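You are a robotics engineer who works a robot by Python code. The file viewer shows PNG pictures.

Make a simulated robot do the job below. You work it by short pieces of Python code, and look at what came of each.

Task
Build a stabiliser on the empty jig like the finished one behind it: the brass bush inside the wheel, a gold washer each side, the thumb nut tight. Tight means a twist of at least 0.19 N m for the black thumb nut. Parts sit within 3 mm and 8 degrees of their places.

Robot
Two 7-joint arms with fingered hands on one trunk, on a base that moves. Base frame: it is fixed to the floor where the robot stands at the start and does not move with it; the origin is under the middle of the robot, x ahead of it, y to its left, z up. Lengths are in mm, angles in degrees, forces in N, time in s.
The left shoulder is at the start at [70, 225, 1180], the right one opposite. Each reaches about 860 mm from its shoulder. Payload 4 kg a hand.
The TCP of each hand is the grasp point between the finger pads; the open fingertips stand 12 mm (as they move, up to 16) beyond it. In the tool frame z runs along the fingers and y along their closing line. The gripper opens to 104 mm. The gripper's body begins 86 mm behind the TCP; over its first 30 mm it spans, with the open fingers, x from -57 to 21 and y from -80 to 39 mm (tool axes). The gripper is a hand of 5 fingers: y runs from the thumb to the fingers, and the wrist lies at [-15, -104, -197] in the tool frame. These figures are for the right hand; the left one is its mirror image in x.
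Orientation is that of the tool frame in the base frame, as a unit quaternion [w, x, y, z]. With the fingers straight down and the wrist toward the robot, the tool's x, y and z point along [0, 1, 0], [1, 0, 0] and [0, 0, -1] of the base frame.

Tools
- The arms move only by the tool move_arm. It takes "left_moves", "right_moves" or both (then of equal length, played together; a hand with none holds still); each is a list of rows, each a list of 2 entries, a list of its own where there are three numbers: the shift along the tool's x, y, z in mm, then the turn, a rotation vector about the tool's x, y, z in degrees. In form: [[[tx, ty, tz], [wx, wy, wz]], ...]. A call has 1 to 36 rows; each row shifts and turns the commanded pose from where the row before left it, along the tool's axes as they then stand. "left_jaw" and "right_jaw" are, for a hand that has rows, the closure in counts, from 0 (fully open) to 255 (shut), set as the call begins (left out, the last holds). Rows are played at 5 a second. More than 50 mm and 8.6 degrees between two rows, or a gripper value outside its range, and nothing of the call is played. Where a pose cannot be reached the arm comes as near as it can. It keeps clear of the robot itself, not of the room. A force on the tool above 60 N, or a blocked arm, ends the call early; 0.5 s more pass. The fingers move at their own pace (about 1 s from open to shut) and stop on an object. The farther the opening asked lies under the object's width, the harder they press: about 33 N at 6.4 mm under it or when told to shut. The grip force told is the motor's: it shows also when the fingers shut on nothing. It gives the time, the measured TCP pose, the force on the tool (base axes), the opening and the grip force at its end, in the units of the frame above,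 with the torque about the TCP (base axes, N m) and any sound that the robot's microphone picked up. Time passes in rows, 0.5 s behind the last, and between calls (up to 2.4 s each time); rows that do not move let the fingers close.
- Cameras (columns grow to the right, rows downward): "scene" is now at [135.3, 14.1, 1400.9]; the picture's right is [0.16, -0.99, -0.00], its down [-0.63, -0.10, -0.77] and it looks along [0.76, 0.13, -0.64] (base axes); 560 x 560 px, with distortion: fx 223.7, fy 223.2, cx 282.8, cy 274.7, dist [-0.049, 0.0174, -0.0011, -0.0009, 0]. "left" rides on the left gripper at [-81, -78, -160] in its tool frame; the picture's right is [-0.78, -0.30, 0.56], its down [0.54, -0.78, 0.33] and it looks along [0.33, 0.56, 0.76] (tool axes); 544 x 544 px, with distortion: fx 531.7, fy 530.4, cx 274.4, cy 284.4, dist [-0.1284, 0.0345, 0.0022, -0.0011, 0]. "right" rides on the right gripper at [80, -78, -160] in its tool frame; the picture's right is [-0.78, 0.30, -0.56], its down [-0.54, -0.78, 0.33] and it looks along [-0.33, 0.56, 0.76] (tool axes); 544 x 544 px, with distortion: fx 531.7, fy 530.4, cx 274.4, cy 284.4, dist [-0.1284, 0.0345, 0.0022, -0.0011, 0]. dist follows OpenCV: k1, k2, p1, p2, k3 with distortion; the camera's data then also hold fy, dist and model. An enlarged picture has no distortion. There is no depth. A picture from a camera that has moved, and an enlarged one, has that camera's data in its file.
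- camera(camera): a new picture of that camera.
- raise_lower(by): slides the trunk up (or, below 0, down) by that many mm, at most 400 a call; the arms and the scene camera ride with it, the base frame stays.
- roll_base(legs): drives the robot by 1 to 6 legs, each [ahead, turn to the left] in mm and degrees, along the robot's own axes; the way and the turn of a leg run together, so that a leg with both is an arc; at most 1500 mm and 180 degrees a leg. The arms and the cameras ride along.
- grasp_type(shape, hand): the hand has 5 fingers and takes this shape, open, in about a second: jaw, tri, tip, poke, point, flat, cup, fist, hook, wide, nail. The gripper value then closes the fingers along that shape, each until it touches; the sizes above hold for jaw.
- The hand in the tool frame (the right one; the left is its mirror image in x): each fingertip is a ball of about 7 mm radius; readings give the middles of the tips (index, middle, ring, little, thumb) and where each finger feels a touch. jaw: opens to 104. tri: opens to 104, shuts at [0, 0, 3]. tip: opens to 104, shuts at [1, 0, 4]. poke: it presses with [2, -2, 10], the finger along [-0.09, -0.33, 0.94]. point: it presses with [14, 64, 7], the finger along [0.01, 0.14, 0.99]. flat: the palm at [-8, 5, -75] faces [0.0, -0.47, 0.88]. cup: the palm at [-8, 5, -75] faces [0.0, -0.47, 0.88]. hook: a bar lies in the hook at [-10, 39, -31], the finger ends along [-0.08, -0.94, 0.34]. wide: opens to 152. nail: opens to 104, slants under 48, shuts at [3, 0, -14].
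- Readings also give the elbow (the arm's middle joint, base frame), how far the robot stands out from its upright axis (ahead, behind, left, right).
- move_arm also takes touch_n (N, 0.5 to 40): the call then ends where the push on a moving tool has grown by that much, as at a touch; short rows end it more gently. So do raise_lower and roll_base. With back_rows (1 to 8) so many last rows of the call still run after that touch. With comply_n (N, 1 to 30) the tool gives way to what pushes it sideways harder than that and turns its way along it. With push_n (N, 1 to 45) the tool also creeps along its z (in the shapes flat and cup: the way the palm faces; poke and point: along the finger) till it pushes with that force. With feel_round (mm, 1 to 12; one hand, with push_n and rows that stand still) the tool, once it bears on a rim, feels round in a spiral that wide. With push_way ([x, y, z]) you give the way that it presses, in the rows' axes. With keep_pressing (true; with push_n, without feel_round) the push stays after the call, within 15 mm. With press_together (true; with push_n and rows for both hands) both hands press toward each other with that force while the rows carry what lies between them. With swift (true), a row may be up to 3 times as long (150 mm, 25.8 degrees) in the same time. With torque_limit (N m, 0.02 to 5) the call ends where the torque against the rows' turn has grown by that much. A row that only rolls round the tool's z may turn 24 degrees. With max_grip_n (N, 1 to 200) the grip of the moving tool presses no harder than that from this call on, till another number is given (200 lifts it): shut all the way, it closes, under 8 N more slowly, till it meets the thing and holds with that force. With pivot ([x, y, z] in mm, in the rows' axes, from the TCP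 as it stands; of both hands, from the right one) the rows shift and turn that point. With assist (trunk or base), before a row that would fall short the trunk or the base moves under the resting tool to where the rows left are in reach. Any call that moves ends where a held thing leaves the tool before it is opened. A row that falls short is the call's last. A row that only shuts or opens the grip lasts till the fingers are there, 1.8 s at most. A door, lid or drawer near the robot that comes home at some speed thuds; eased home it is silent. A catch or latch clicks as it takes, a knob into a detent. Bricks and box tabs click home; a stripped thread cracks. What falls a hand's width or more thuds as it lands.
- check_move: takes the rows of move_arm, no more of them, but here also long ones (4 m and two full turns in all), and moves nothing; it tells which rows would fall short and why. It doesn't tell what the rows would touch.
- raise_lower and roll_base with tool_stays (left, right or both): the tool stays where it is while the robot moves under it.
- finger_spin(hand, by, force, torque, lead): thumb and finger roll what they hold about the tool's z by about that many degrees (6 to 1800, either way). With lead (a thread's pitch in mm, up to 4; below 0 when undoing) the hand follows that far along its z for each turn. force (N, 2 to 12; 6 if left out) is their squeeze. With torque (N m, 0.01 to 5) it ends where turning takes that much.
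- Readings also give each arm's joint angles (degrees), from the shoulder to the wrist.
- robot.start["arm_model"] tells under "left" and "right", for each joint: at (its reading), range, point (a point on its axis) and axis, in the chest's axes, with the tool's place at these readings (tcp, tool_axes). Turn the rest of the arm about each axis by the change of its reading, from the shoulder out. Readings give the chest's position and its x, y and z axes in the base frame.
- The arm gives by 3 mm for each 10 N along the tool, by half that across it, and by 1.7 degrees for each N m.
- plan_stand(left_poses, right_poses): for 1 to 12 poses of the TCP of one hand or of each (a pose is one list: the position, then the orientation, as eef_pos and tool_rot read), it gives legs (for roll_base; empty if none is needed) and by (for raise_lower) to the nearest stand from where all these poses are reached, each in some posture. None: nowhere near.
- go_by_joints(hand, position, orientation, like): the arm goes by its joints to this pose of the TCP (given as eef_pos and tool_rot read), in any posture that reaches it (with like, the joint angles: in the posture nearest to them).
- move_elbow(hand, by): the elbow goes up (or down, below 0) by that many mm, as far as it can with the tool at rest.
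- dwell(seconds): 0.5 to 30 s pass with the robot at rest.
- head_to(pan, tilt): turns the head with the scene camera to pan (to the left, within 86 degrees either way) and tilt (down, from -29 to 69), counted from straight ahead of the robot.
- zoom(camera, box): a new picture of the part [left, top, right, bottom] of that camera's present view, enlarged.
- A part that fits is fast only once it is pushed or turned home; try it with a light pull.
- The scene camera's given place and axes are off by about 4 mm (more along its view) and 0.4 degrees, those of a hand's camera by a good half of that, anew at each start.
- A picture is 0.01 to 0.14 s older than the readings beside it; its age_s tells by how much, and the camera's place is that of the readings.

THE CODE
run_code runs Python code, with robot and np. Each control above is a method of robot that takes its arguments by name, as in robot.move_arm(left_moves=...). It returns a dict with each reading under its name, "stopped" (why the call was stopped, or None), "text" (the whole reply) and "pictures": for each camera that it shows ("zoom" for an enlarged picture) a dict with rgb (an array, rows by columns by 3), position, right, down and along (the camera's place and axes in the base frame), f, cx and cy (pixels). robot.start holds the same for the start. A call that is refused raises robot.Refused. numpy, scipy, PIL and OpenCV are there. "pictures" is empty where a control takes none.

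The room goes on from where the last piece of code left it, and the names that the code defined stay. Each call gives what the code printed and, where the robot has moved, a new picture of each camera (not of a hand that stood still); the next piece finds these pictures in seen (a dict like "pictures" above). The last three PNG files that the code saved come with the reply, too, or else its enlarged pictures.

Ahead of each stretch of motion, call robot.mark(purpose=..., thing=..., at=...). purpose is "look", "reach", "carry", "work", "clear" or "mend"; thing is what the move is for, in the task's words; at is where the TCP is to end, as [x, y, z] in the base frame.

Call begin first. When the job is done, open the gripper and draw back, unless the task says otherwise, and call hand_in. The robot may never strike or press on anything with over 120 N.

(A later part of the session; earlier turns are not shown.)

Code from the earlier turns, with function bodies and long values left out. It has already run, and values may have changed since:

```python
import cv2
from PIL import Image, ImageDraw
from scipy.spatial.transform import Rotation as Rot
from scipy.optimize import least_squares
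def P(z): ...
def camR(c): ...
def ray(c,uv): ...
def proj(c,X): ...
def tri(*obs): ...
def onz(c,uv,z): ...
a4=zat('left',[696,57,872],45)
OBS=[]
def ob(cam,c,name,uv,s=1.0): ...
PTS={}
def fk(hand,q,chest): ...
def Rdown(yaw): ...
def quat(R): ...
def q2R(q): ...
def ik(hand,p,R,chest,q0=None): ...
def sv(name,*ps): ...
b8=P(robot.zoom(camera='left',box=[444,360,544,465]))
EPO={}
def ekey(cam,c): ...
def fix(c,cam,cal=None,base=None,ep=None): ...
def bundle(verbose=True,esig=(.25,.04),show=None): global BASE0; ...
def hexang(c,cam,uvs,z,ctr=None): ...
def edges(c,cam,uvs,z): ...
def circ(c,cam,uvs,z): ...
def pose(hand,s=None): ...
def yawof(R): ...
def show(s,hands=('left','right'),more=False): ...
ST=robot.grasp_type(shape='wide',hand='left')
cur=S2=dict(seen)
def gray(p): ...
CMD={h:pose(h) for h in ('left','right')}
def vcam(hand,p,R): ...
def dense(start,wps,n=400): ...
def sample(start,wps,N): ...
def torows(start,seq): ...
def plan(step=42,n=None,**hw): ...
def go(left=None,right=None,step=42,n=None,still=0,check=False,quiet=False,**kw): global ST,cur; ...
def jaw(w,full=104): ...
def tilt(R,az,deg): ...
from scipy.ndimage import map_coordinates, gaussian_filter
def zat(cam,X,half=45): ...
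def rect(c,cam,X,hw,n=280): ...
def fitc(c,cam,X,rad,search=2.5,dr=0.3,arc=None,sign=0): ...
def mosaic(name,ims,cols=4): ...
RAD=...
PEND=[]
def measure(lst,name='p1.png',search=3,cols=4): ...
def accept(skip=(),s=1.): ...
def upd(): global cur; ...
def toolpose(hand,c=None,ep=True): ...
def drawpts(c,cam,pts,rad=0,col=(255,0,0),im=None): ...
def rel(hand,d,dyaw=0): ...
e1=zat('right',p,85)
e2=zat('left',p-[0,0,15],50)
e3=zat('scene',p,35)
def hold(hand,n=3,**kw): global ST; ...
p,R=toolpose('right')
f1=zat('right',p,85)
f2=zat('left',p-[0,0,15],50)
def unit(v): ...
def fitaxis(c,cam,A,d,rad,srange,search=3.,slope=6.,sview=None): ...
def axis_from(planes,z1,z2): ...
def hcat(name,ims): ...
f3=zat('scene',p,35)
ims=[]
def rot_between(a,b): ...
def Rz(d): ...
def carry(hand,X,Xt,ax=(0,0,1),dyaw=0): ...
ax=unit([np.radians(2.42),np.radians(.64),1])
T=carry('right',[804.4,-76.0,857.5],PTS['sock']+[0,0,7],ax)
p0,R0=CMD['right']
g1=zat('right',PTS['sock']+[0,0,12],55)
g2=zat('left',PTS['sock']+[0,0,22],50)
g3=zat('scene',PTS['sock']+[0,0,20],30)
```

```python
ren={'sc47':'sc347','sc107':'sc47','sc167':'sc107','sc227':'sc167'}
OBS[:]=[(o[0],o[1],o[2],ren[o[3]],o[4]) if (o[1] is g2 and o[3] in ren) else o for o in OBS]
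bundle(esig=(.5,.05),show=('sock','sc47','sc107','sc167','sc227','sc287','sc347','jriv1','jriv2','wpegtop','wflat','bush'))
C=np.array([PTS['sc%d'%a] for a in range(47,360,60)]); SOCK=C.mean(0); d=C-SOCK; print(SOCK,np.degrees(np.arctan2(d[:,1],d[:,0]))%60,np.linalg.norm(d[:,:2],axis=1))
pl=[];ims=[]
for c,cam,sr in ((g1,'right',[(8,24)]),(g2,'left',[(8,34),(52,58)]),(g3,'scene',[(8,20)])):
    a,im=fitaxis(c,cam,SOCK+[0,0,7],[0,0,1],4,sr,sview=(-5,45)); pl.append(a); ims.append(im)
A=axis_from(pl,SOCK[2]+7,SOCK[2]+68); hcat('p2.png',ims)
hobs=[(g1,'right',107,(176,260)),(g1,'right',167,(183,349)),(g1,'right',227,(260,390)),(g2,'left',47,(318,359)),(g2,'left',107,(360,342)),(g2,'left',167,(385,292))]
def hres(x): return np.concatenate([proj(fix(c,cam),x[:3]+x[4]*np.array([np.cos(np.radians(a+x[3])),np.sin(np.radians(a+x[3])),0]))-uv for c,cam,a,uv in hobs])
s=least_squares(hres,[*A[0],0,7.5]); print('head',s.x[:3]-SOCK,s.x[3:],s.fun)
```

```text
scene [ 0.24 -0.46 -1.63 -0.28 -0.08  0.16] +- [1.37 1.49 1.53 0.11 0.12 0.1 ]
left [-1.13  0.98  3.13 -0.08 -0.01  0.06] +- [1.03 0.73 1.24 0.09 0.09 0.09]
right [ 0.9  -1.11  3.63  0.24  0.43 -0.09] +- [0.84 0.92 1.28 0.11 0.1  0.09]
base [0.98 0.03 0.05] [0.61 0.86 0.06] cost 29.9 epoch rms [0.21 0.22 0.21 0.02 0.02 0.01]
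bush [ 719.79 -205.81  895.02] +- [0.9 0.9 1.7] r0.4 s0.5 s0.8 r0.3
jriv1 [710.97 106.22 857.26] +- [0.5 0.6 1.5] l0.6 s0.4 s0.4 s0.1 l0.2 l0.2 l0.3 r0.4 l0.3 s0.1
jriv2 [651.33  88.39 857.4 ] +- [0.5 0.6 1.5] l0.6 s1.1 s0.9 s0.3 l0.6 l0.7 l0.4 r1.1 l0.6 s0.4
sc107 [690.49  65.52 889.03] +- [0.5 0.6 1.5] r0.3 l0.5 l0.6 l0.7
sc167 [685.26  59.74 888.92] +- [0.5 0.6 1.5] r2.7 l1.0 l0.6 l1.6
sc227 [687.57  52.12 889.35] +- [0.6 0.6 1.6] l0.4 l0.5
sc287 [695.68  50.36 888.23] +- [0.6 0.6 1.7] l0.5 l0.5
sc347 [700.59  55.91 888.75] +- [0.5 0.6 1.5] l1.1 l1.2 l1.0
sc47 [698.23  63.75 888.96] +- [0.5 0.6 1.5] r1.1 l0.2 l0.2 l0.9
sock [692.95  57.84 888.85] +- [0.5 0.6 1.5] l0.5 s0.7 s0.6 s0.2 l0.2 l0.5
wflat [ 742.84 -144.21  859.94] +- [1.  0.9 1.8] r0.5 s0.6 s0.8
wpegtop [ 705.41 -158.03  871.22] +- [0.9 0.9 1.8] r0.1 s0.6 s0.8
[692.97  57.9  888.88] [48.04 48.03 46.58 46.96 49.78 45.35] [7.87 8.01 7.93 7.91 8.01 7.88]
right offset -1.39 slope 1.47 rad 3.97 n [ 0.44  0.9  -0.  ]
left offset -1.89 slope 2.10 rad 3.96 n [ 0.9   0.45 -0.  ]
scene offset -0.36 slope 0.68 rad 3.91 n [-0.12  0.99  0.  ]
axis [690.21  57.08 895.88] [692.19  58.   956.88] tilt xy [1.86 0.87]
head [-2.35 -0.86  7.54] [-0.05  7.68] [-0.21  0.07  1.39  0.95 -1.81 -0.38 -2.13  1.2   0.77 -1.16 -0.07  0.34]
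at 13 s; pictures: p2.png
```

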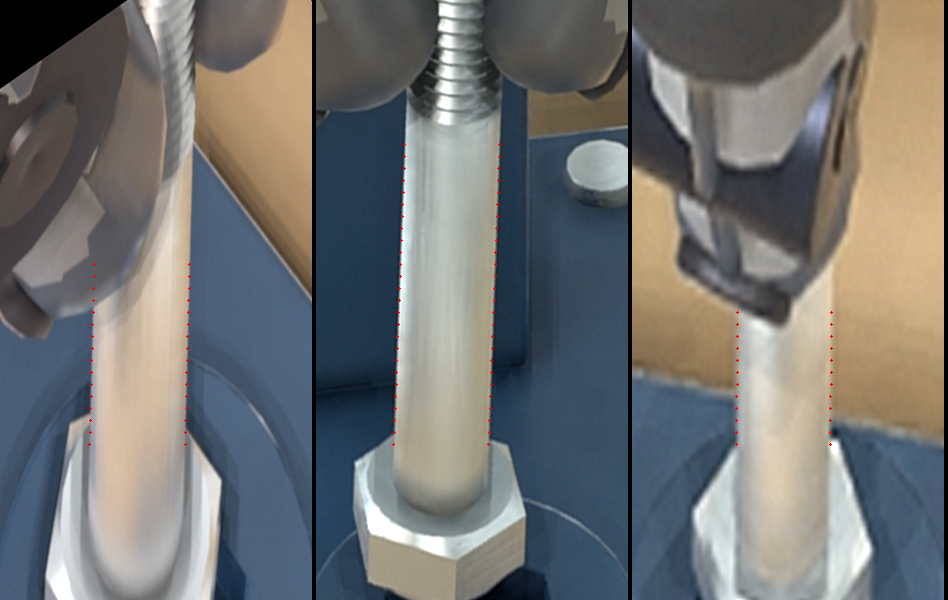

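```python
ax=unit([np.radians(1.86),np.radians(.87),1])
T=carry('right',SOCK+[-2.5,-0.85,7.5],SOCK+[0,0,1.5],ax,0.4)
robot.mark(purpose='carry',thing='bolt',at=(T[0]-[0,0,7]).tolist())
go(right=[T],n=3)
upd()
g1=zat('right',SOCK+[0,0,10],55); g2=zat('left',SOCK+[0,0,18],50); g3=zat('scene',SOCK+[0,0,20],30)
sv('p1.png',g1,g2)
def localize(cam,names,search=2.5,name=None,quiet=False):
    """refine only this picture's pose from fixed marks"""
    ob_=[];ims=[]
    for n in names:
        c=zat(cam,PTS[n]); X,rad,im=fitc(c,cam,PTS[n],RAD[n],search); ims.append(im)
        ob_.append((c,n,proj(fix(c,cam),X)))
    k=ekey(cam,cur[cam]); sg=1.5 if cam!='scene' else 1.
    f=lambda e:np.concatenate([(proj(fix(c,cam,None,None,e),PTS[n])-uv)/sg for c,n,uv in ob_]+[e/np.repeat([.5,.05],3)])
    s=least_squares(f,np.zeros(6),loss='soft_l1',f_scale=1.5); EPO[k]=s.x
    if not quiet: print(cam,'epoch',s.x,'res px',{n:round(float(np.linalg.norm(s.fun[2*i:2*i+2])*sg),1) for i,(c,n,uv) in enumerate(ob_)})
    if name: mosaic(name,ims)
localize('right',['jriv1','jriv2','mriv1']); localize('left',['jriv1','jriv2','jriv3','hub']); localize('scene',['jriv1','jriv2','hub'])
pl=[];ims=[]
for c,cam,sr in ((g1,'right',[(8,24)]),(g2,'left',[(8,34),(52,58)]),(g3,'scene',[(8,20)])):
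    a,im=fitaxis(c,cam,SOCK+[0,0,1.5],[0,0,1],4,sr,sview=(-5,45)); pl.append(a); ims.append(im)
A=axis_from(pl,SOCK[2]+1.5,SOCK[2]+62); print(A[0]-SOCK)
```

```text
t 13.8 stopped None
right [690.2  57.2 939.5] yaw 17.49 zaxis [3.85 1.58] F [-0.5, -0.2, -0.2] T [0.0, -0.01, -0.03] w 5.1 gf 11.6
  > right_touch: [[0.8, 4.5, 3.0], -, -, -, [0.8, -2.5, 3.2]]
  > right joints allow a turn about the tool's z of: [100.0, -50.0]
right epoch [ 1.   -0.55 -0.24  0.01 -0.1  -0.08] res px {'jriv1': 1.5, 'jriv2': 1.3, 'mriv1': 1.9}
left epoch [ 0.07 -0.22  0.15 -0.01 -0.01  0.  ] res px {'jriv1': 0.2, 'jriv2': 0.3, 'jriv3': 0.2, 'hub': 0.4}
scene epoch [ 0.02 -0.17  0.07 -0.02 -0.    0.  ] res px {'jriv1': 0.2, 'jriv2': 0.4, 'hub': 0.3}
right offset -0.50 slope 0.00 rad 3.92 n [ 0.4   0.92 -0.  ]
left offset -0.24 slope 0.22 rad 3.93 n [ 0.9   0.45 -0.  ]
scene offset -0.37 slope 1.00 rad 3.88 n [-0.12  0.99  0.  ]
axis [692.91  57.32 890.38] [692.53  58.01 950.88] tilt xy [-0.36  0.65]
[-0.06 -0.58  1.5 ]
at 14 s; pictures: scene, right, p1.png
```

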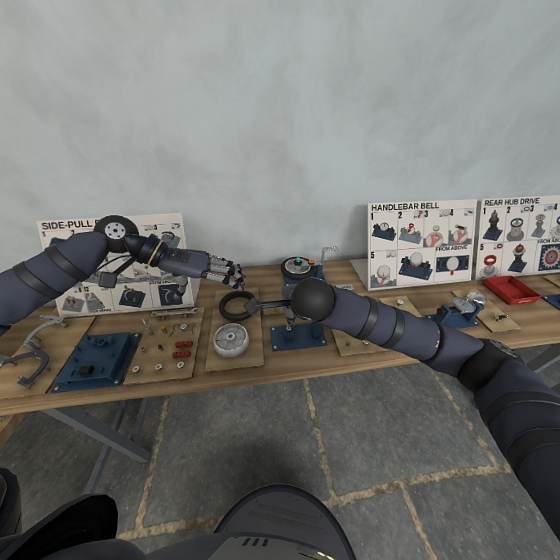

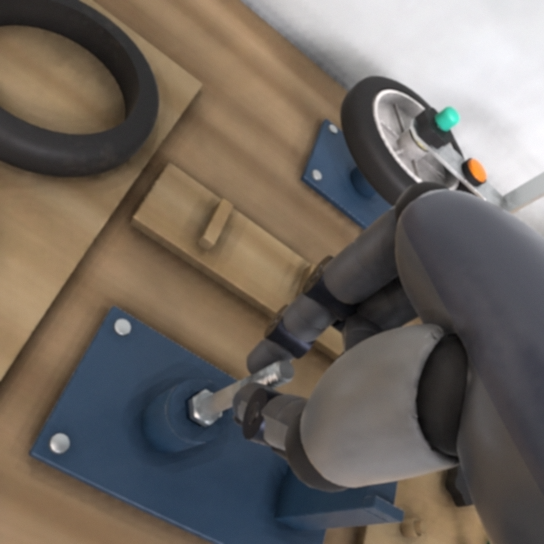

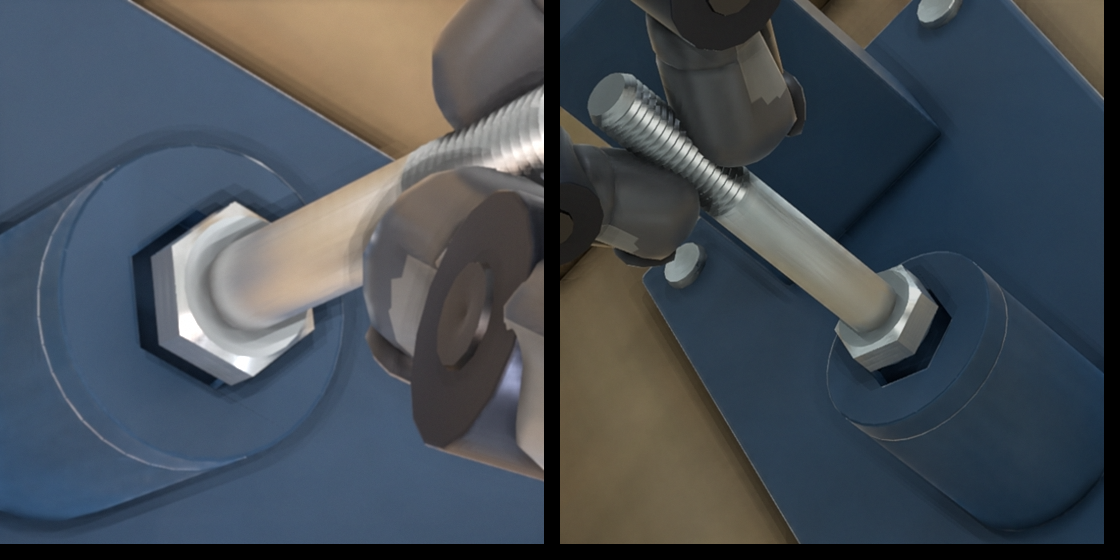

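```python
def steps(hand,ds,**kw):
    """rows as shifts in base axes, orientation kept"""
    global ST
    p,R=CMD[hand]; rows=[[(R.T@np.array(d,float)).round(3).tolist(),[0,0,0]] for d in ds]
    ST=robot.move_arm(**{hand+'_moves':rows},**kw)
    if ST['stopped'] or kw.get('push_n'): CMD[hand]=(pose(hand)[0],R)
    else: CMD[hand]=(p+np.sum(np.array(ds,float),0),R)
    show(ST,(hand,)); return ST
steps('right',[[0.05,0.5,-0.3],[0,0,-1]]+[[0,0,-1.5]]*6,touch_n=4)
upd()
g1=zat('right',SOCK+[0,0,10],55); g2=zat('left',SOCK+[0,0,18],50)
sv('p1.png',g1,g2)
```

```text
t 15.6 stopped stopped in row 6 (right hand): the force on the tool changed by as much as was asked; the commanded pose now lies on the row's line, as far along as the tool got
right [690.9  58.4 937.6] yaw 17.33 zaxis [3.95 1.5 ] F [-0.1, 0.1, 1.5] T [0.01, 0.0, -0.02] w 3.6 gf 12.4
  > right_touch: [[0.3, 4.3, 4.2], -, -, -, [1.2, -3.5, 2.3]]
  > right joints allow a turn about the tool's z of: [100.0, -50.0]
  > stopped in row 6 (right hand): the force on the tool changed by as much as was asked; the commanded pose now lies on the row's line, as far along as the tool got
at 16 s; pictures: scene, p1.png
```

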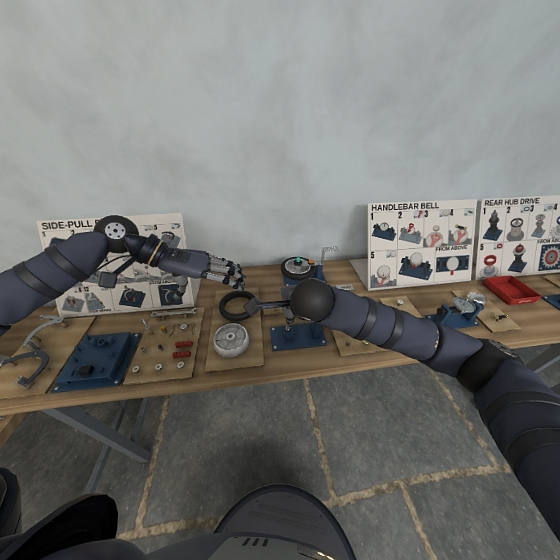

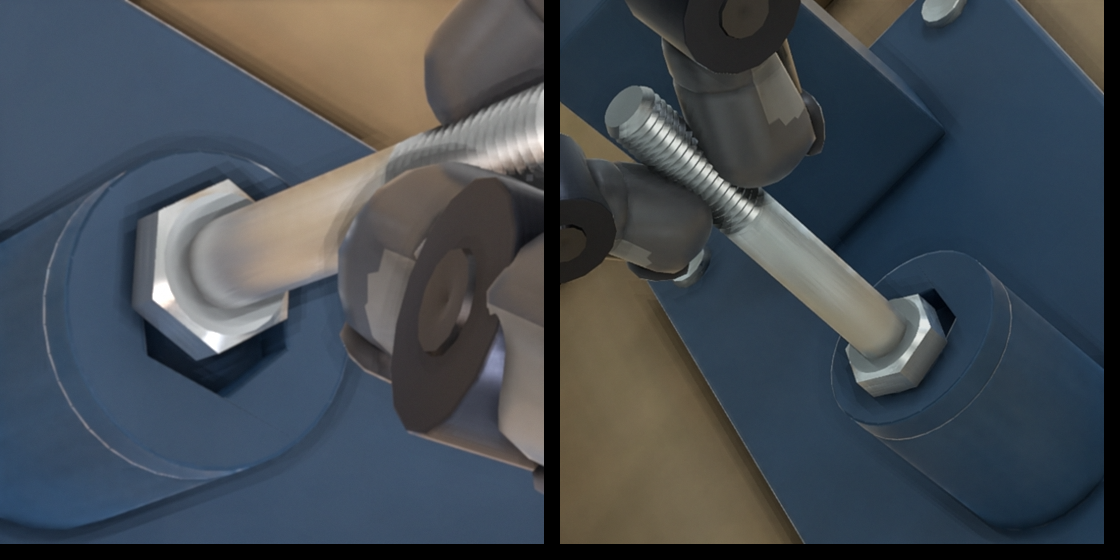

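```python
def boltstate(z0,name='p2.png',search=5):
    global g1,g2,g3
    g1=zat('right',SOCK+[0,0,10],55); g2=zat('left',SOCK+[0,0,18],50); g3=zat('scene',SOCK+[0,0,20],30)
    localize('right',['jriv1','jriv2','mriv1']); localize('left',['jriv1','jriv2','jriv3','hub']); localize('scene',['jriv1','jriv2','hub'])
    pl=[];ims=[]
    for c,cam,sr in ((g1,'right',[(8,24)]),(g2,'left',[(8,34),(52,58)]),(g3,'scene',[(8,20)])):
        a,im=fitaxis(c,cam,SOCK+[0,0,z0],[0,0,1],4,sr,sview=(-5,45),search=search,slope=8); pl.append(a); ims.append(im)
    A=axis_from(pl,SOCK[2]+z0,SOCK[2]+z0+60.5); print('foot',A[0]-SOCK,'top',A[1]-SOCK); hcat(name,ims)
    p,R=toolpose('right'); print('tool',p,yawof(R),np.degrees(R[:2,2])); return A
keys=[k for k in EPO if k[0]=='right']; 
print('tool before',toolpose('right',g3 if False else [o for o in OBS if o[0]=='right'][-1][1]))
A=boltstate(0); print(ST['right_fingertips'])
sv('p1.png',g3)
```

```text
tool before (array([690.41,  56.81, 944.42]), array([[-0.29,  0.96,  0.04],
       [ 0.96,  0.29,  0.01],
       [ 0.  ,  0.04, -1.  ]]))
right epoch [ 0.25 -0.98  0.4   0.02 -0.04 -0.12] res px {'jriv1': 1.2, 'jriv2': 1.5, 'mriv1': 2.7}
left epoch [ 0.01  0.    0.18  0.   -0.01 -0.  ] res px {'jriv1': 0.5, 'jriv2': 0.4, 'jriv3': 0.2, 'hub': 0.3}
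scene epoch [ 0.03 -0.21  0.09 -0.03 -0.    0.  ] res px {'jriv1': 0.1, 'jriv2': 0.5, 'hub': 0.3}
right offset 2.28 slope -2.39 rad 3.94 n [ 0.41  0.91 -0.  ]
left offset 1.27 slope -2.08 rad 3.97 n [ 0.89  0.45 -0.  ]
scene offset 2.10 slope -0.80 rad 3.96 n [-0.12  0.99  0.  ]
axis [694.34  60.4  888.88] [692.28  59.07 949.38] tilt xy [-1.94 -1.26]
foot [1.37 2.5  0.  ] top [-0.69  1.17 60.5 ]
tool [691.81  57.49 937.18] 17.568964081797734 [3.99 1.6 ]
[[0.8, 8.5, 4.4], [-8.9, -2.6, -59.2], [-24.9, -2.8, -64.9], [-36.9, -4.9, -69.7], [0.3, -7.5, 2.9]]
at 16 s; pictures: p2.png, p1.png
```

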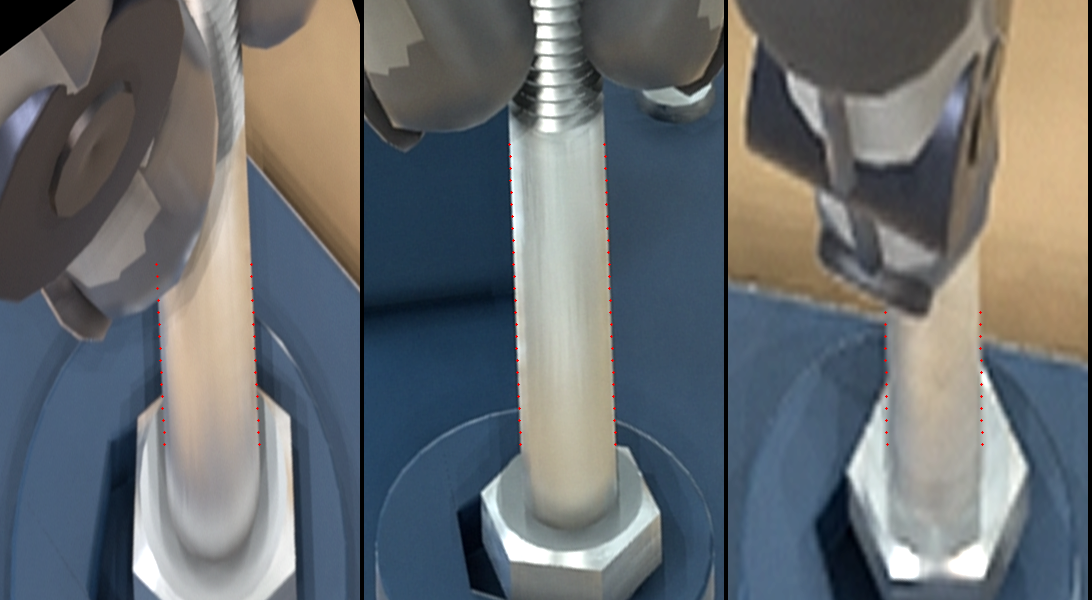

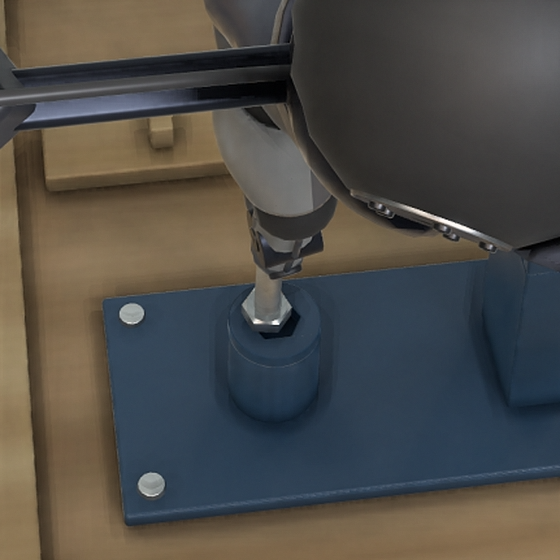

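```python
T=carry('right',A[0],SOCK+[0,0,1.5],unit(A[1]-A[0]))
robot.mark(purpose='mend',thing='bolt',at=T[0].tolist())
go(right=[rel('right',[0,0,1.8]),T],n=4,still=1)
upd(); A=boltstate(1.5); sv('p1.png',g1,g2); print(ST['right_fingertips'])
```

```text
t 16.6 stopped None
right [692.1  57.2 938.4] yaw 17.50 zaxis [2.15 0.41] F [-0.2, 0.2, -0.6] T [-0.02, 0.03, 0.05] w 3.6 gf 12.2
  > right_touch: [[1.0, 4.3, 3.8], -, -, -, [1.2, -2.8, 3.5]]
  > right joints allow a turn about the tool's z of: [90.0, -50.0]
right epoch [-0.25 -0.64  0.17  0.01 -0.   -0.05] res px {'jriv1': 0.5, 'jriv2': 1.2, 'mriv1': 1.1}
left epoch [ 0.04 -0.15  0.14 -0.01 -0.01 -0.  ] res px {'jriv1': 0.3, 'jriv2': 0.3, 'jriv3': 0.1, 'hub': 0.3}
scene epoch [-0.01 -0.17  0.07 -0.02  0.    0.  ] res px {'jriv1': 0.2, 'jriv2': 0.4, 'hub': 0.3}
right offset -0.17 slope -0.00 rad 3.92 n [ 0.44  0.9  -0.  ]
left offset -0.06 slope -0.42 rad 3.94 n [ 0.9   0.45 -0.  ]
scene offset -0.37 slope 0.95 rad 3.88 n [-0.12  0.99  0.  ]
axis [693.42  57.41 890.38] [692.43  58.14 950.88] tilt xy [-0.94  0.69]
foot [ 0.45 -0.49  1.5 ] top [-0.54  0.24 62.  ]
tool [691.68  56.23 938.62] 17.49409618309359 [2.28 0.43]
[[0.8, 8.5, 4.4], [-8.9, -2.6, -59.2], [-24.9, -2.8, -64.9], [-36.9, -4.9, -69.7], [0.3, -7.5, 2.9]]
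at 17 s; pictures: scene, p2.png, p1.png
```

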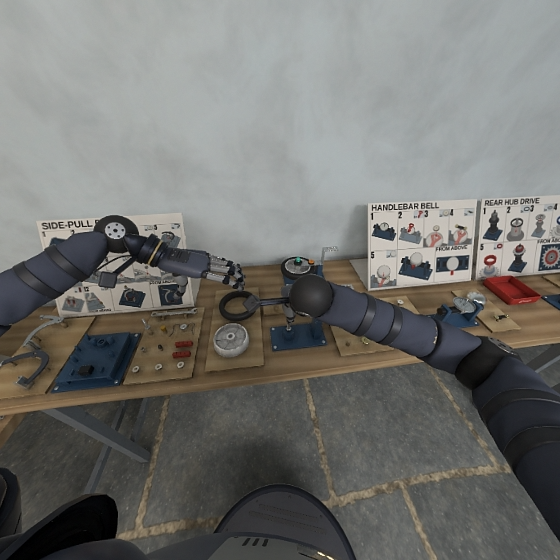

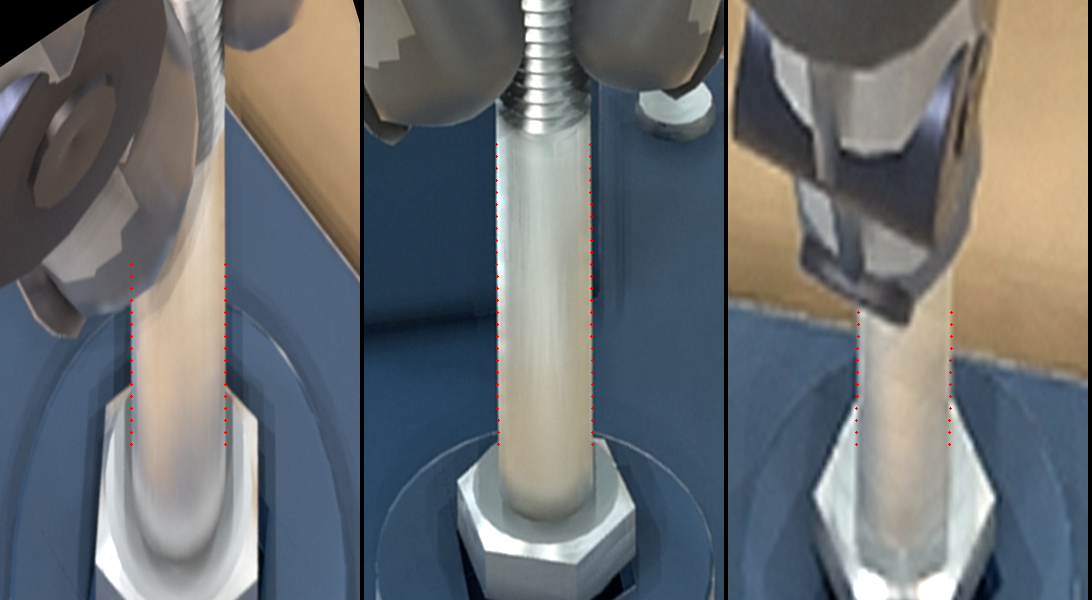

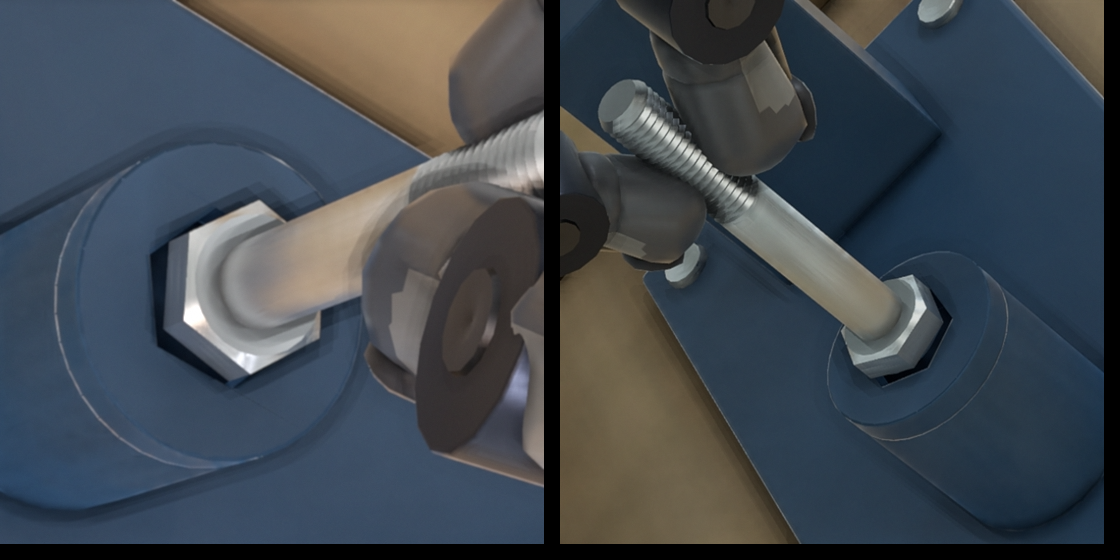

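```python
def hexfit(hobs,z,r=None):
    def hres(x): return np.concatenate([proj(fix(c,cam),x[:3]+x[4]*np.array([np.cos(np.radians(a+x[3])),np.sin(np.radians(a+x[3])),0]))-uv for c,cam,a,uv in hobs])
    s=least_squares(hres,[*(SOCK+[0,0,z]),0,7.5]); print('hex',s.x[:3]-SOCK,s.x[3:],s.fun.round(1)); return s.x
hh=hexfit([(g1,'right',107,(168,240)),(g1,'right',167,(163,329)),(g1,'right',227,(227,382)),(g2,'left',47,(311,377)),(g2,'left',107,(354,369)),(g2,'left',167,(383,322)),(g2,'left',227,(370,289))],1.5)
hs=hexfit([(g1,'right',107,(150,254)),(g1,'right',167,(157,347)),(g1,'right',227,(229,386)),(g2,'left',47,(322,387)),(g2,'left',107,(367,368)),(g2,'left',167,(392,319)),(g2,'left',227,(370,288))],0)
print(hh-hs)
def up2(c,ctr,hw=140,k=2):
    im=P(c)['rgb']; u,v=ctr; return cv2.resize(im[v-hw:v+hw,u-hw:u+hw],None,fx=k,fy=k,interpolation=cv2.INTER_CUBIC)
sv('p1.png',up2(g1,(230,290)),up2(g2,(340,330)))
```

```text
hex [ 0.29 -0.34  0.97] [-10.28   7.58] [ 0.6  1.2 -1.1 -0.8  0.2 -0.1 -0.2  1.4 -0.5 -0.9  0.4  0.4 -0.3 -0.7]
hex [ 0.03 -0.02 -0.09] [-0.57  7.84] [-0.4 -0.  -0.5 -1.9  1.8  1.1  0.1 -1.   0.6 -0.5  0.3 -0.5  0.9  1.5]
[ 0.27 -0.33  1.06 -9.71 -0.26]
at 17 s; pictures: p1.png
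```

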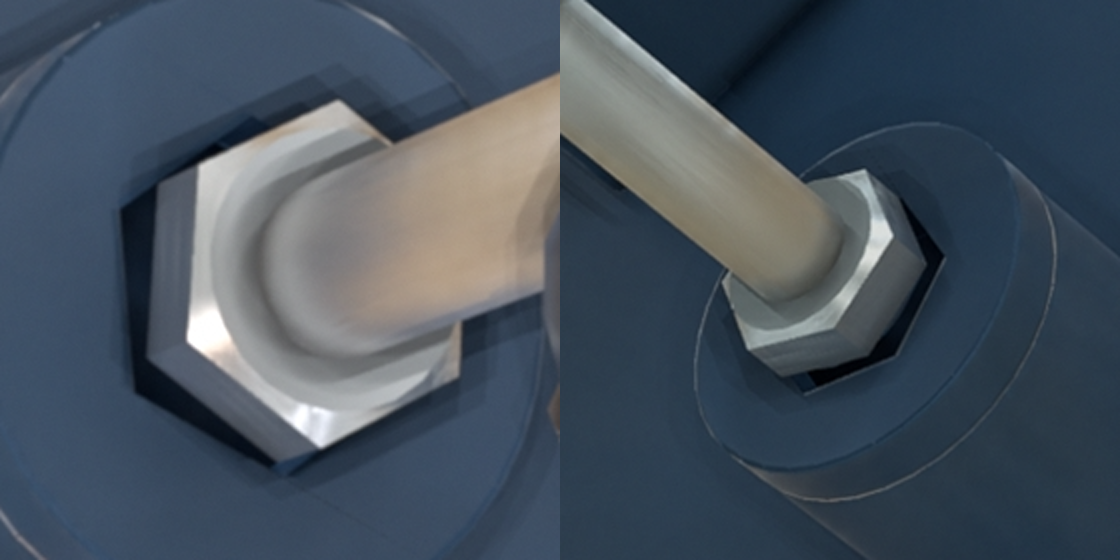

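```python
T=carry('right',SOCK+[0.3,-0.35,1.06],SOCK+[0,0,1.0],(0,0,1),9.7)
go(right=[T],n=3,still=1)
upd(); A=boltstate(1.0,name='p3.png'); sv('p1.png',g1,g2); print(ST['right_fingertips'])
```

```text
t 17.6 stopped None
right [691.9  56.  938.8] yaw 27.33 zaxis [2.11 0.6 ] F [-0.3, 0.1, -0.3] T [0.01, 0.02, -0.02] w 3.6 gf 11.6
  > right_touch: [[0.7, 4.4, 4.1], -, -, -, [1.1, -3.5, 2.5]]
  > right joints allow a turn about the tool's z of: [100.0, -40.0]
right epoch [ 1.19 -0.16 -0.15  0.05 -0.09 -0.12] res px {'jriv1': 1.7, 'jriv2': 1.5, 'mriv1': 3.3}
left epoch [ 0.01 -0.21  0.19 -0.01 -0.   -0.  ] res px {'jriv1': 0.2, 'jriv2': 0.4, 'jriv3': 0.1, 'hub': 0.5}
scene epoch [ 0.06 -0.2   0.08 -0.03 -0.01  0.  ] res px {'jriv1': 0.2, 'jriv2': 0.4, 'hub': 0.3}
right offset -0.54 slope -0.00 rad 3.88 n [ 0.28  0.96 -0.  ]
left offset 0.08 slope -0.00 rad 3.92 n [ 0.9   0.45 -0.  ]
scene offset -0.98 slope 0.71 rad 3.95 n [-0.12  0.99  0.  ]
axis [693.62  56.96 889.88] [693.23  57.42 950.38] tilt xy [-0.36  0.43]
foot [ 0.65 -0.94  1.  ] top [ 0.26 -0.49 61.5 ]
tool [692.5   55.68 937.99] 27.192107404844926 [2.17 0.49]
[[0.8, 8.5, 4.4], [-8.9, -2.6, -59.2], [-24.9, -2.8, -64.9], [-36.9, -4.9, -69.7], [0.3, -7.5, 2.9]]
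at 18 s; pictures: scene, right, p3.png, p1.png
```

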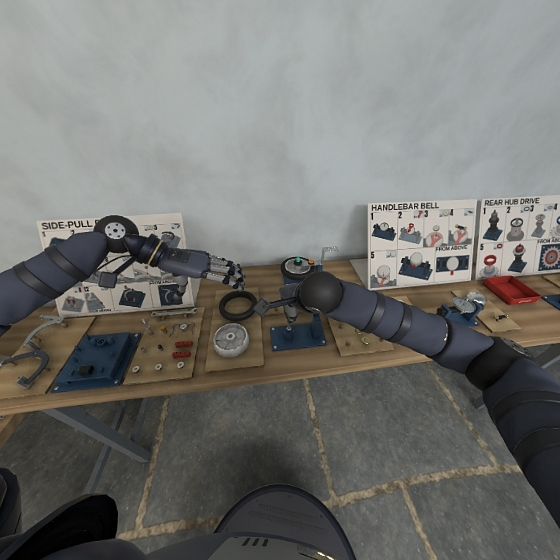

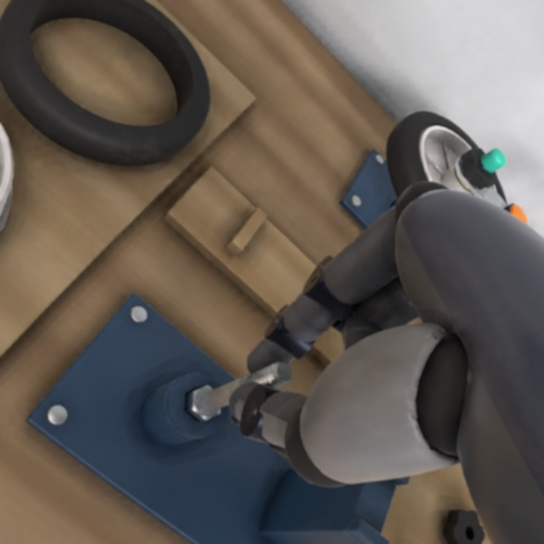

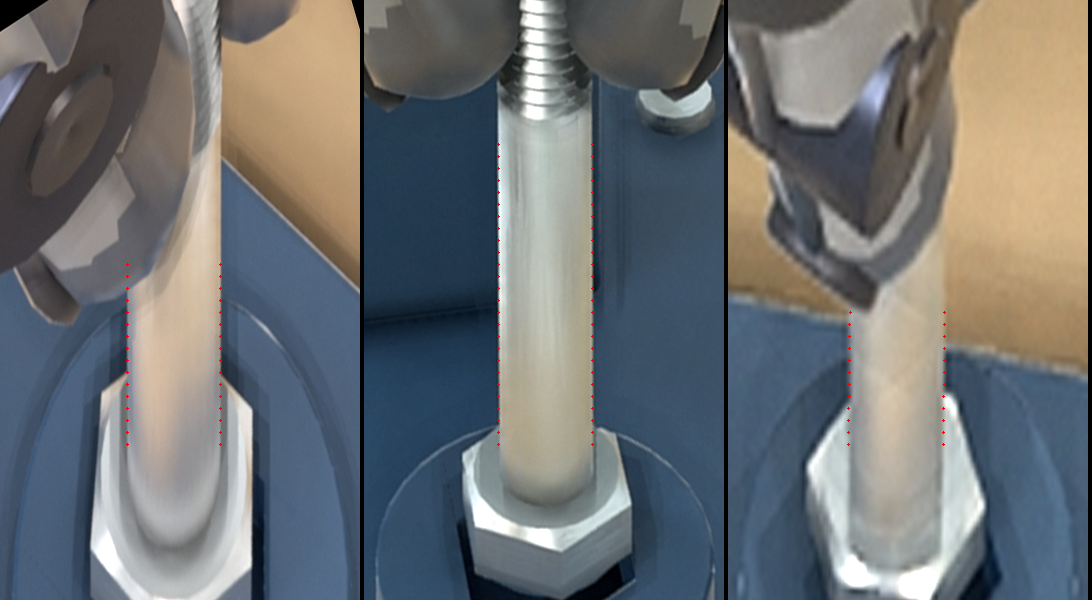

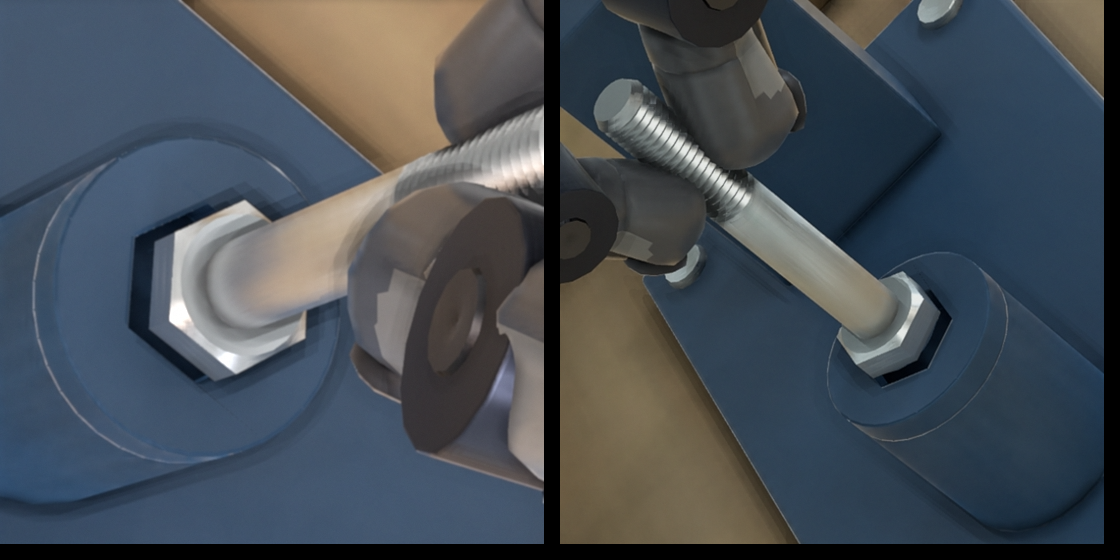

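```python
hh=hexfit([(g1,'right',107,(156,240)),(g1,'right',167,(150,329)),(g1,'right',227,(216,381)),(g2,'left',47,(316,378)),(g2,'left',107,(359,361)),(g2,'left',167,(379,311))],1.5)
hs=hexfit([(g1,'right',107,(135,237)),(g1,'right',167,(128,329)),(g1,'right',227,(198,382)),(g2,'left',47,(322,387)),(g2,'left',107,(367,368)),(g2,'left',167,(392,319)),(g2,'left',227,(370,288))],0)
print(hh-hs); d=(hh-hs)[:2]*.5+.5*(A[0]-SOCK)[:2]; print(d)
steps('right',[[-d[0],-d[1],0],[0,0,0]])
upd(); A=boltstate(1.0,name='p3.png'); sv('p1.png',g1,g2)
```

```text
hex [ 0.57 -0.76  1.28] [0.76 7.55] [-1.   1.3  0.  -0.3  0.2 -0.4 -2.   0.5 -1.3 -1.5  1.6  1.3]
hex [-0.08  0.15  0.13] [0.26 7.92] [ 0.1 -0.6  0.9 -1.1 -0.   1.   0.1 -0.1  1.1 -0.5  0.5 -1.1  0.3  1.2]
[ 0.64 -0.91  1.15  0.5  -0.37]
[ 0.64 -0.92]
t 18.1 stopped None
right [691.6  58.  938. ] yaw 27.08 zaxis [2.11 0.59] F [0.0, 0.0, -1.3] T [0.0, 0.04, 0.01] w 3.6 gf 11.8
  > right_touch: [[1.5, 3.8, 3.4], -, -, -, [0.8, -3.9, 2.3]]
  > right joints allow a turn about the tool's z of: [100.0, -40.0]
right epoch [ 0.33  0.06 -0.67  0.02 -0.03 -0.03] res px {'jriv1': 1.5, 'jriv2': 1.4, 'mriv1': 1.0}
left epoch [ 0.01 -0.17  0.17 -0.01 -0.   -0.  ] res px {'jriv1': 0.3, 'jriv2': 0.3, 'jriv3': 0.1, 'hub': 0.4}
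scene epoch [ 0.02 -0.17  0.07 -0.02 -0.    0.  ] res px {'jriv1': 0.2, 'jriv2': 0.4, 'hub': 0.3}
right offset -0.20 slope 0.31 rad 3.90 n [ 0.29  0.96 -0.  ]
left offset -0.12 slope -0.28 rad 3.92 n [ 0.9   0.45 -0.  ]
scene offset -0.59 slope 0.60 rad 3.96 n [-0.12  0.99  0.  ]
axis [693.34  57.34 889.88] [692.73  57.88 950.38] tilt xy [-0.58  0.51]
foot [ 0.36 -0.56  1.  ] top [-0.25 -0.02 61.5 ]
tool [692.16  56.2  937.29] 27.214033332855 [2.14 0.54]
at 18 s; pictures: scene, p3.png, p1.png
```

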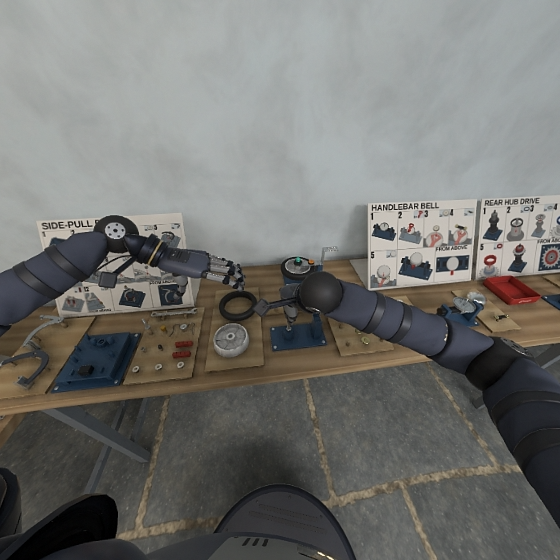

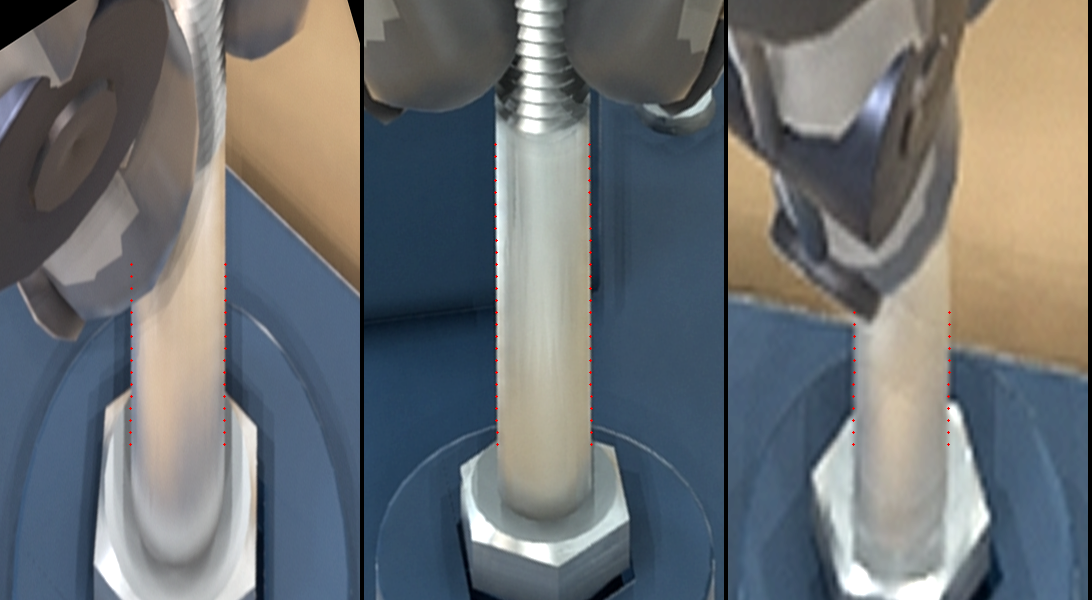

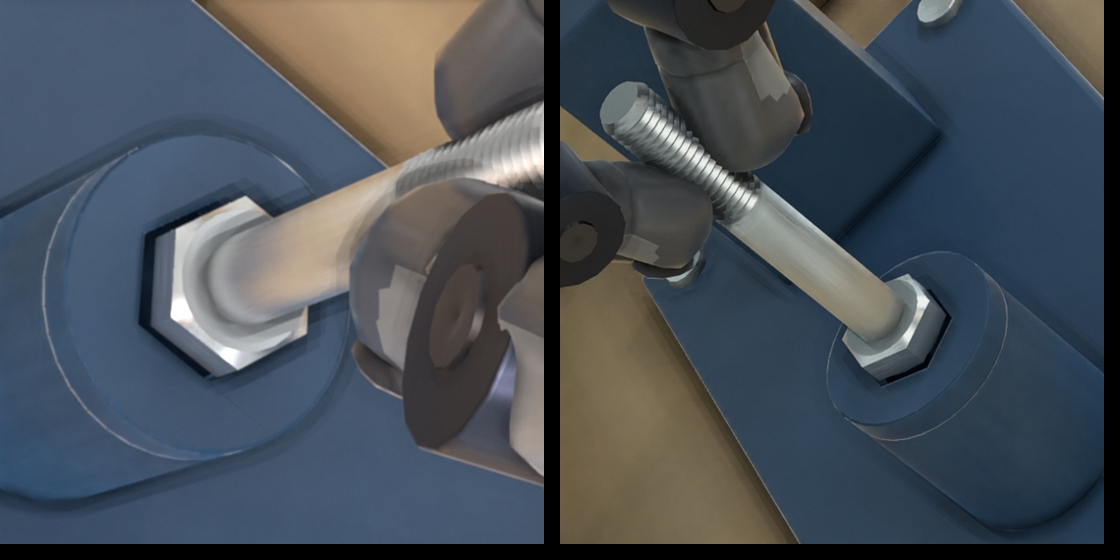

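```python
robot.mark(purpose='carry',thing='bolt',at=(CMD['right'][0]-[0,0,7]).tolist())
steps('right',[[-0.1,0.15,-0.3],[0,0,-0.5],[0,0,-0.7]]+[[0,0,-1.2]]*6,touch_n=2)
upd(); A=boltstate(0,name='p3.png'); sv('p1.png',g1,g2); print(ST['right_fingertips'])
```

```text
t 20.3 stopped stopped in row 8 (right hand): the force on the tool changed by as much as was asked; the commanded pose now lies on the row's line, as far along as the tool got
right [692.1  57.9 933.3] yaw 27.33 zaxis [2.05 0.5 ] F [-0.3, -0.5, -0.5] T [0.0, 0.0, 0.01] w 3.6 gf 11.9
  > right_touch: [[1.1, 4.3, 4.0], -, -, -, [0.4, -3.6, 3.1]]
  > right joints allow a turn about the tool's z of: [100.0, -40.0]
  > stopped in row 8 (right hand): the force on the tool changed by as much as was asked; the commanded pose now lies on the row's line, as far along as the tool got
right epoch [-0.75 -1.06  0.01  0.01  0.02 -0.06] res px {'jriv1': 0.9, 'jriv2': 1.0, 'mriv1': 1.6}
left epoch [ 0.   -0.08  0.15 -0.   -0.   -0.  ] res px {'jriv1': 0.4, 'jriv2': 0.3, 'jriv3': 0.1, 'hub': 0.3}
scene epoch [ 0.02 -0.21  0.09 -0.03 -0.    0.  ] res px {'jriv1': 0.2, 'jriv2': 0.5, 'hub': 0.3}
right offset -0.17 slope -0.00 rad 3.92 n [ 0.28  0.96 -0.  ]
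left offset -0.19 slope -0.32 rad 3.94 n [ 0.9   0.45 -0.  ]
scene offset -0.04 slope 0.00 rad 3.96 n [-0.12  0.99  0.  ]
axis [692.95  57.81 888.88] [692.6   57.83 949.38] tilt xy [-0.33  0.02]
foot [-0.03 -0.1   0.  ] top [-0.37 -0.08 60.5 ]
tool [691.55  56.54 933.02] 27.259777982901973 [2.08 0.63]
[[0.8, 8.5, 4.4], [-8.9, -2.6, -59.2], [-24.9, -2.8, -64.9], [-36.9, -4.9, -69.7], [1.0, -8.1, 3.7]]
at 20 s; pictures: scene, right, p3.png, p1.png
```

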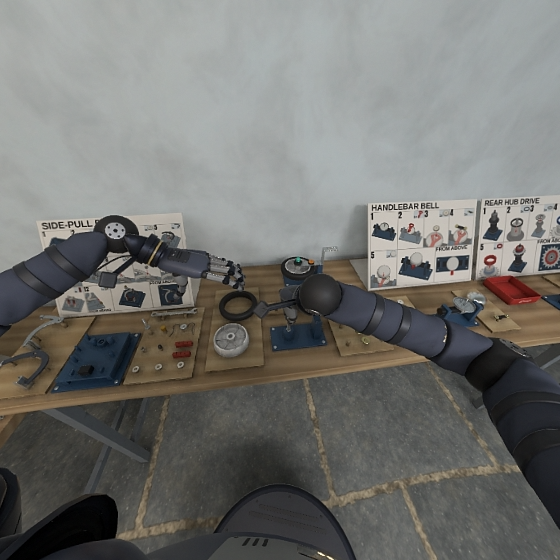

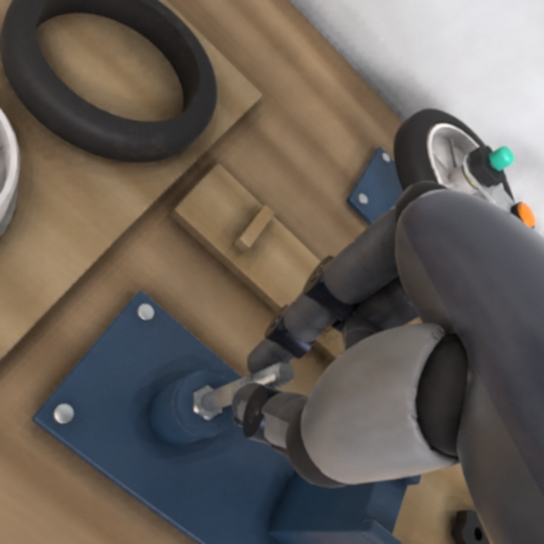

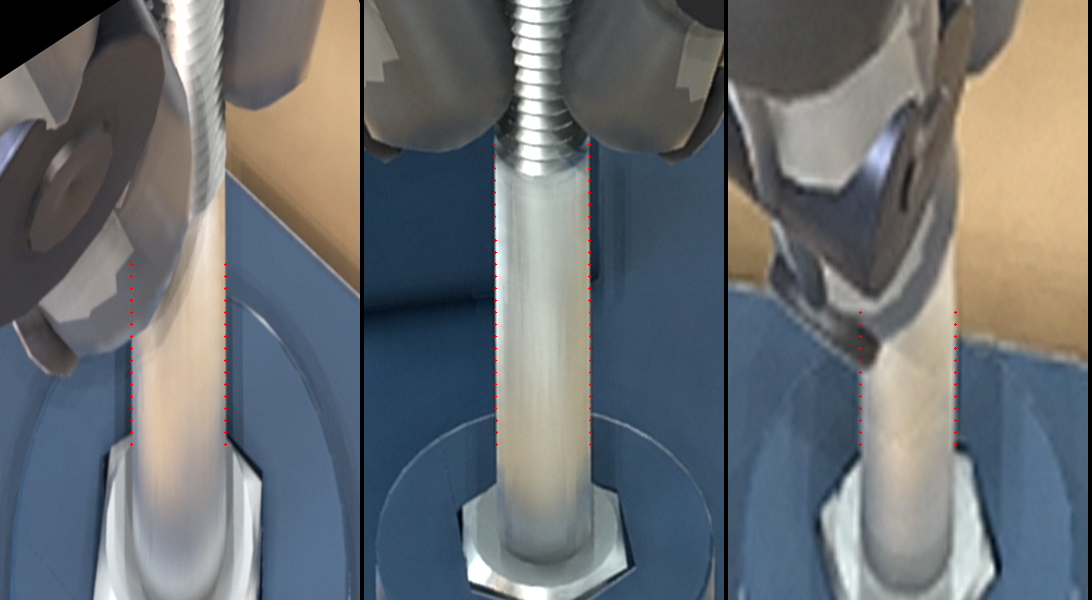

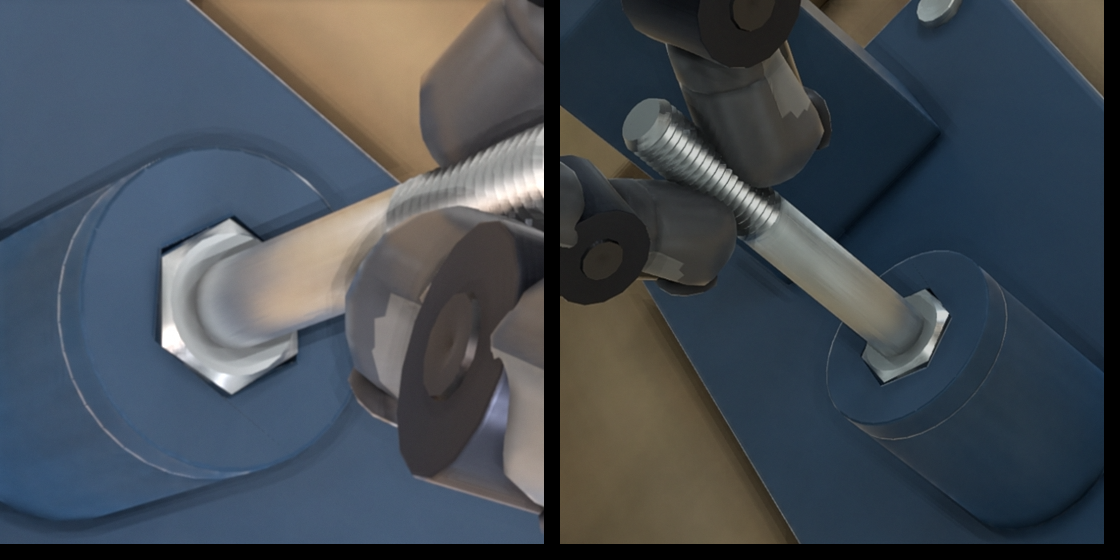

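```python
p0,R0=CMD['right']=(np.array([691.6,56.8,933.0]),CMD['right'][1])
robot.mark(purpose='clear',thing='bolt',at=[692,57,970])
hold('right',1,right_jaw=jaw(33))
W1=PTS['wpegtop'].copy()
robot.mark(purpose='reach',thing='gold washer',at=[W1[0],W1[1],871])
go(right=[(p0+[0,0,22],R0),(p0+[2,-25,45],Rdown(25)),([703,-115,960],Rdown(17)),([W1[0],W1[1],895],Rdown(15))],step=40)
upd(); p,R=toolpose('right'); print(p,ST['right_fingertips'])
h1=zat('right',W1,60); h2=zat('left',W1+[0,0,8],45); h3=zat('scene',W1,30); h4=zat('left',SOCK+[0,0,28],50)
sv('p1.png',h1,h2); sv('p2.png',h3,h4)
```

```text
t 22.0 stopped None
right [692.2  57.8 933.1] yaw 27.17 zaxis [2.07 0.75] F [0.2, 0.6, 0.0] T [-0.01, 0.01, -0.01] w 32.5 gf 0.0
  > left_mean force: [0.05, -0.14, -0.06]
  > right_mean force: [-0.14, 0.11, 0.35]
  > right joints allow a turn about the tool's z of: [100.0, -40.0]
t 24.7 stopped None
right [ 705.4 -157.4  895.9] yaw 14.95 zaxis [0. 0.] F [-0.1, -0.6, 0.4] T [-0.01, 0.0, 0.01] w 32.8 gf 0.0
  > right joints allow a turn about the tool's z of: [310.0, -30.0]
[ 705.79 -159.69  895.32] [[0.1, 23.9, 3.4], [-9.0, -4.6, -47.9], [-25.3, -6.7, -55.5], [-36.1, -6.8, -62.1], [0.1, -23.9, 3.7]]
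at 25 s; pictures: scene, right, p1.png, p2.png
```

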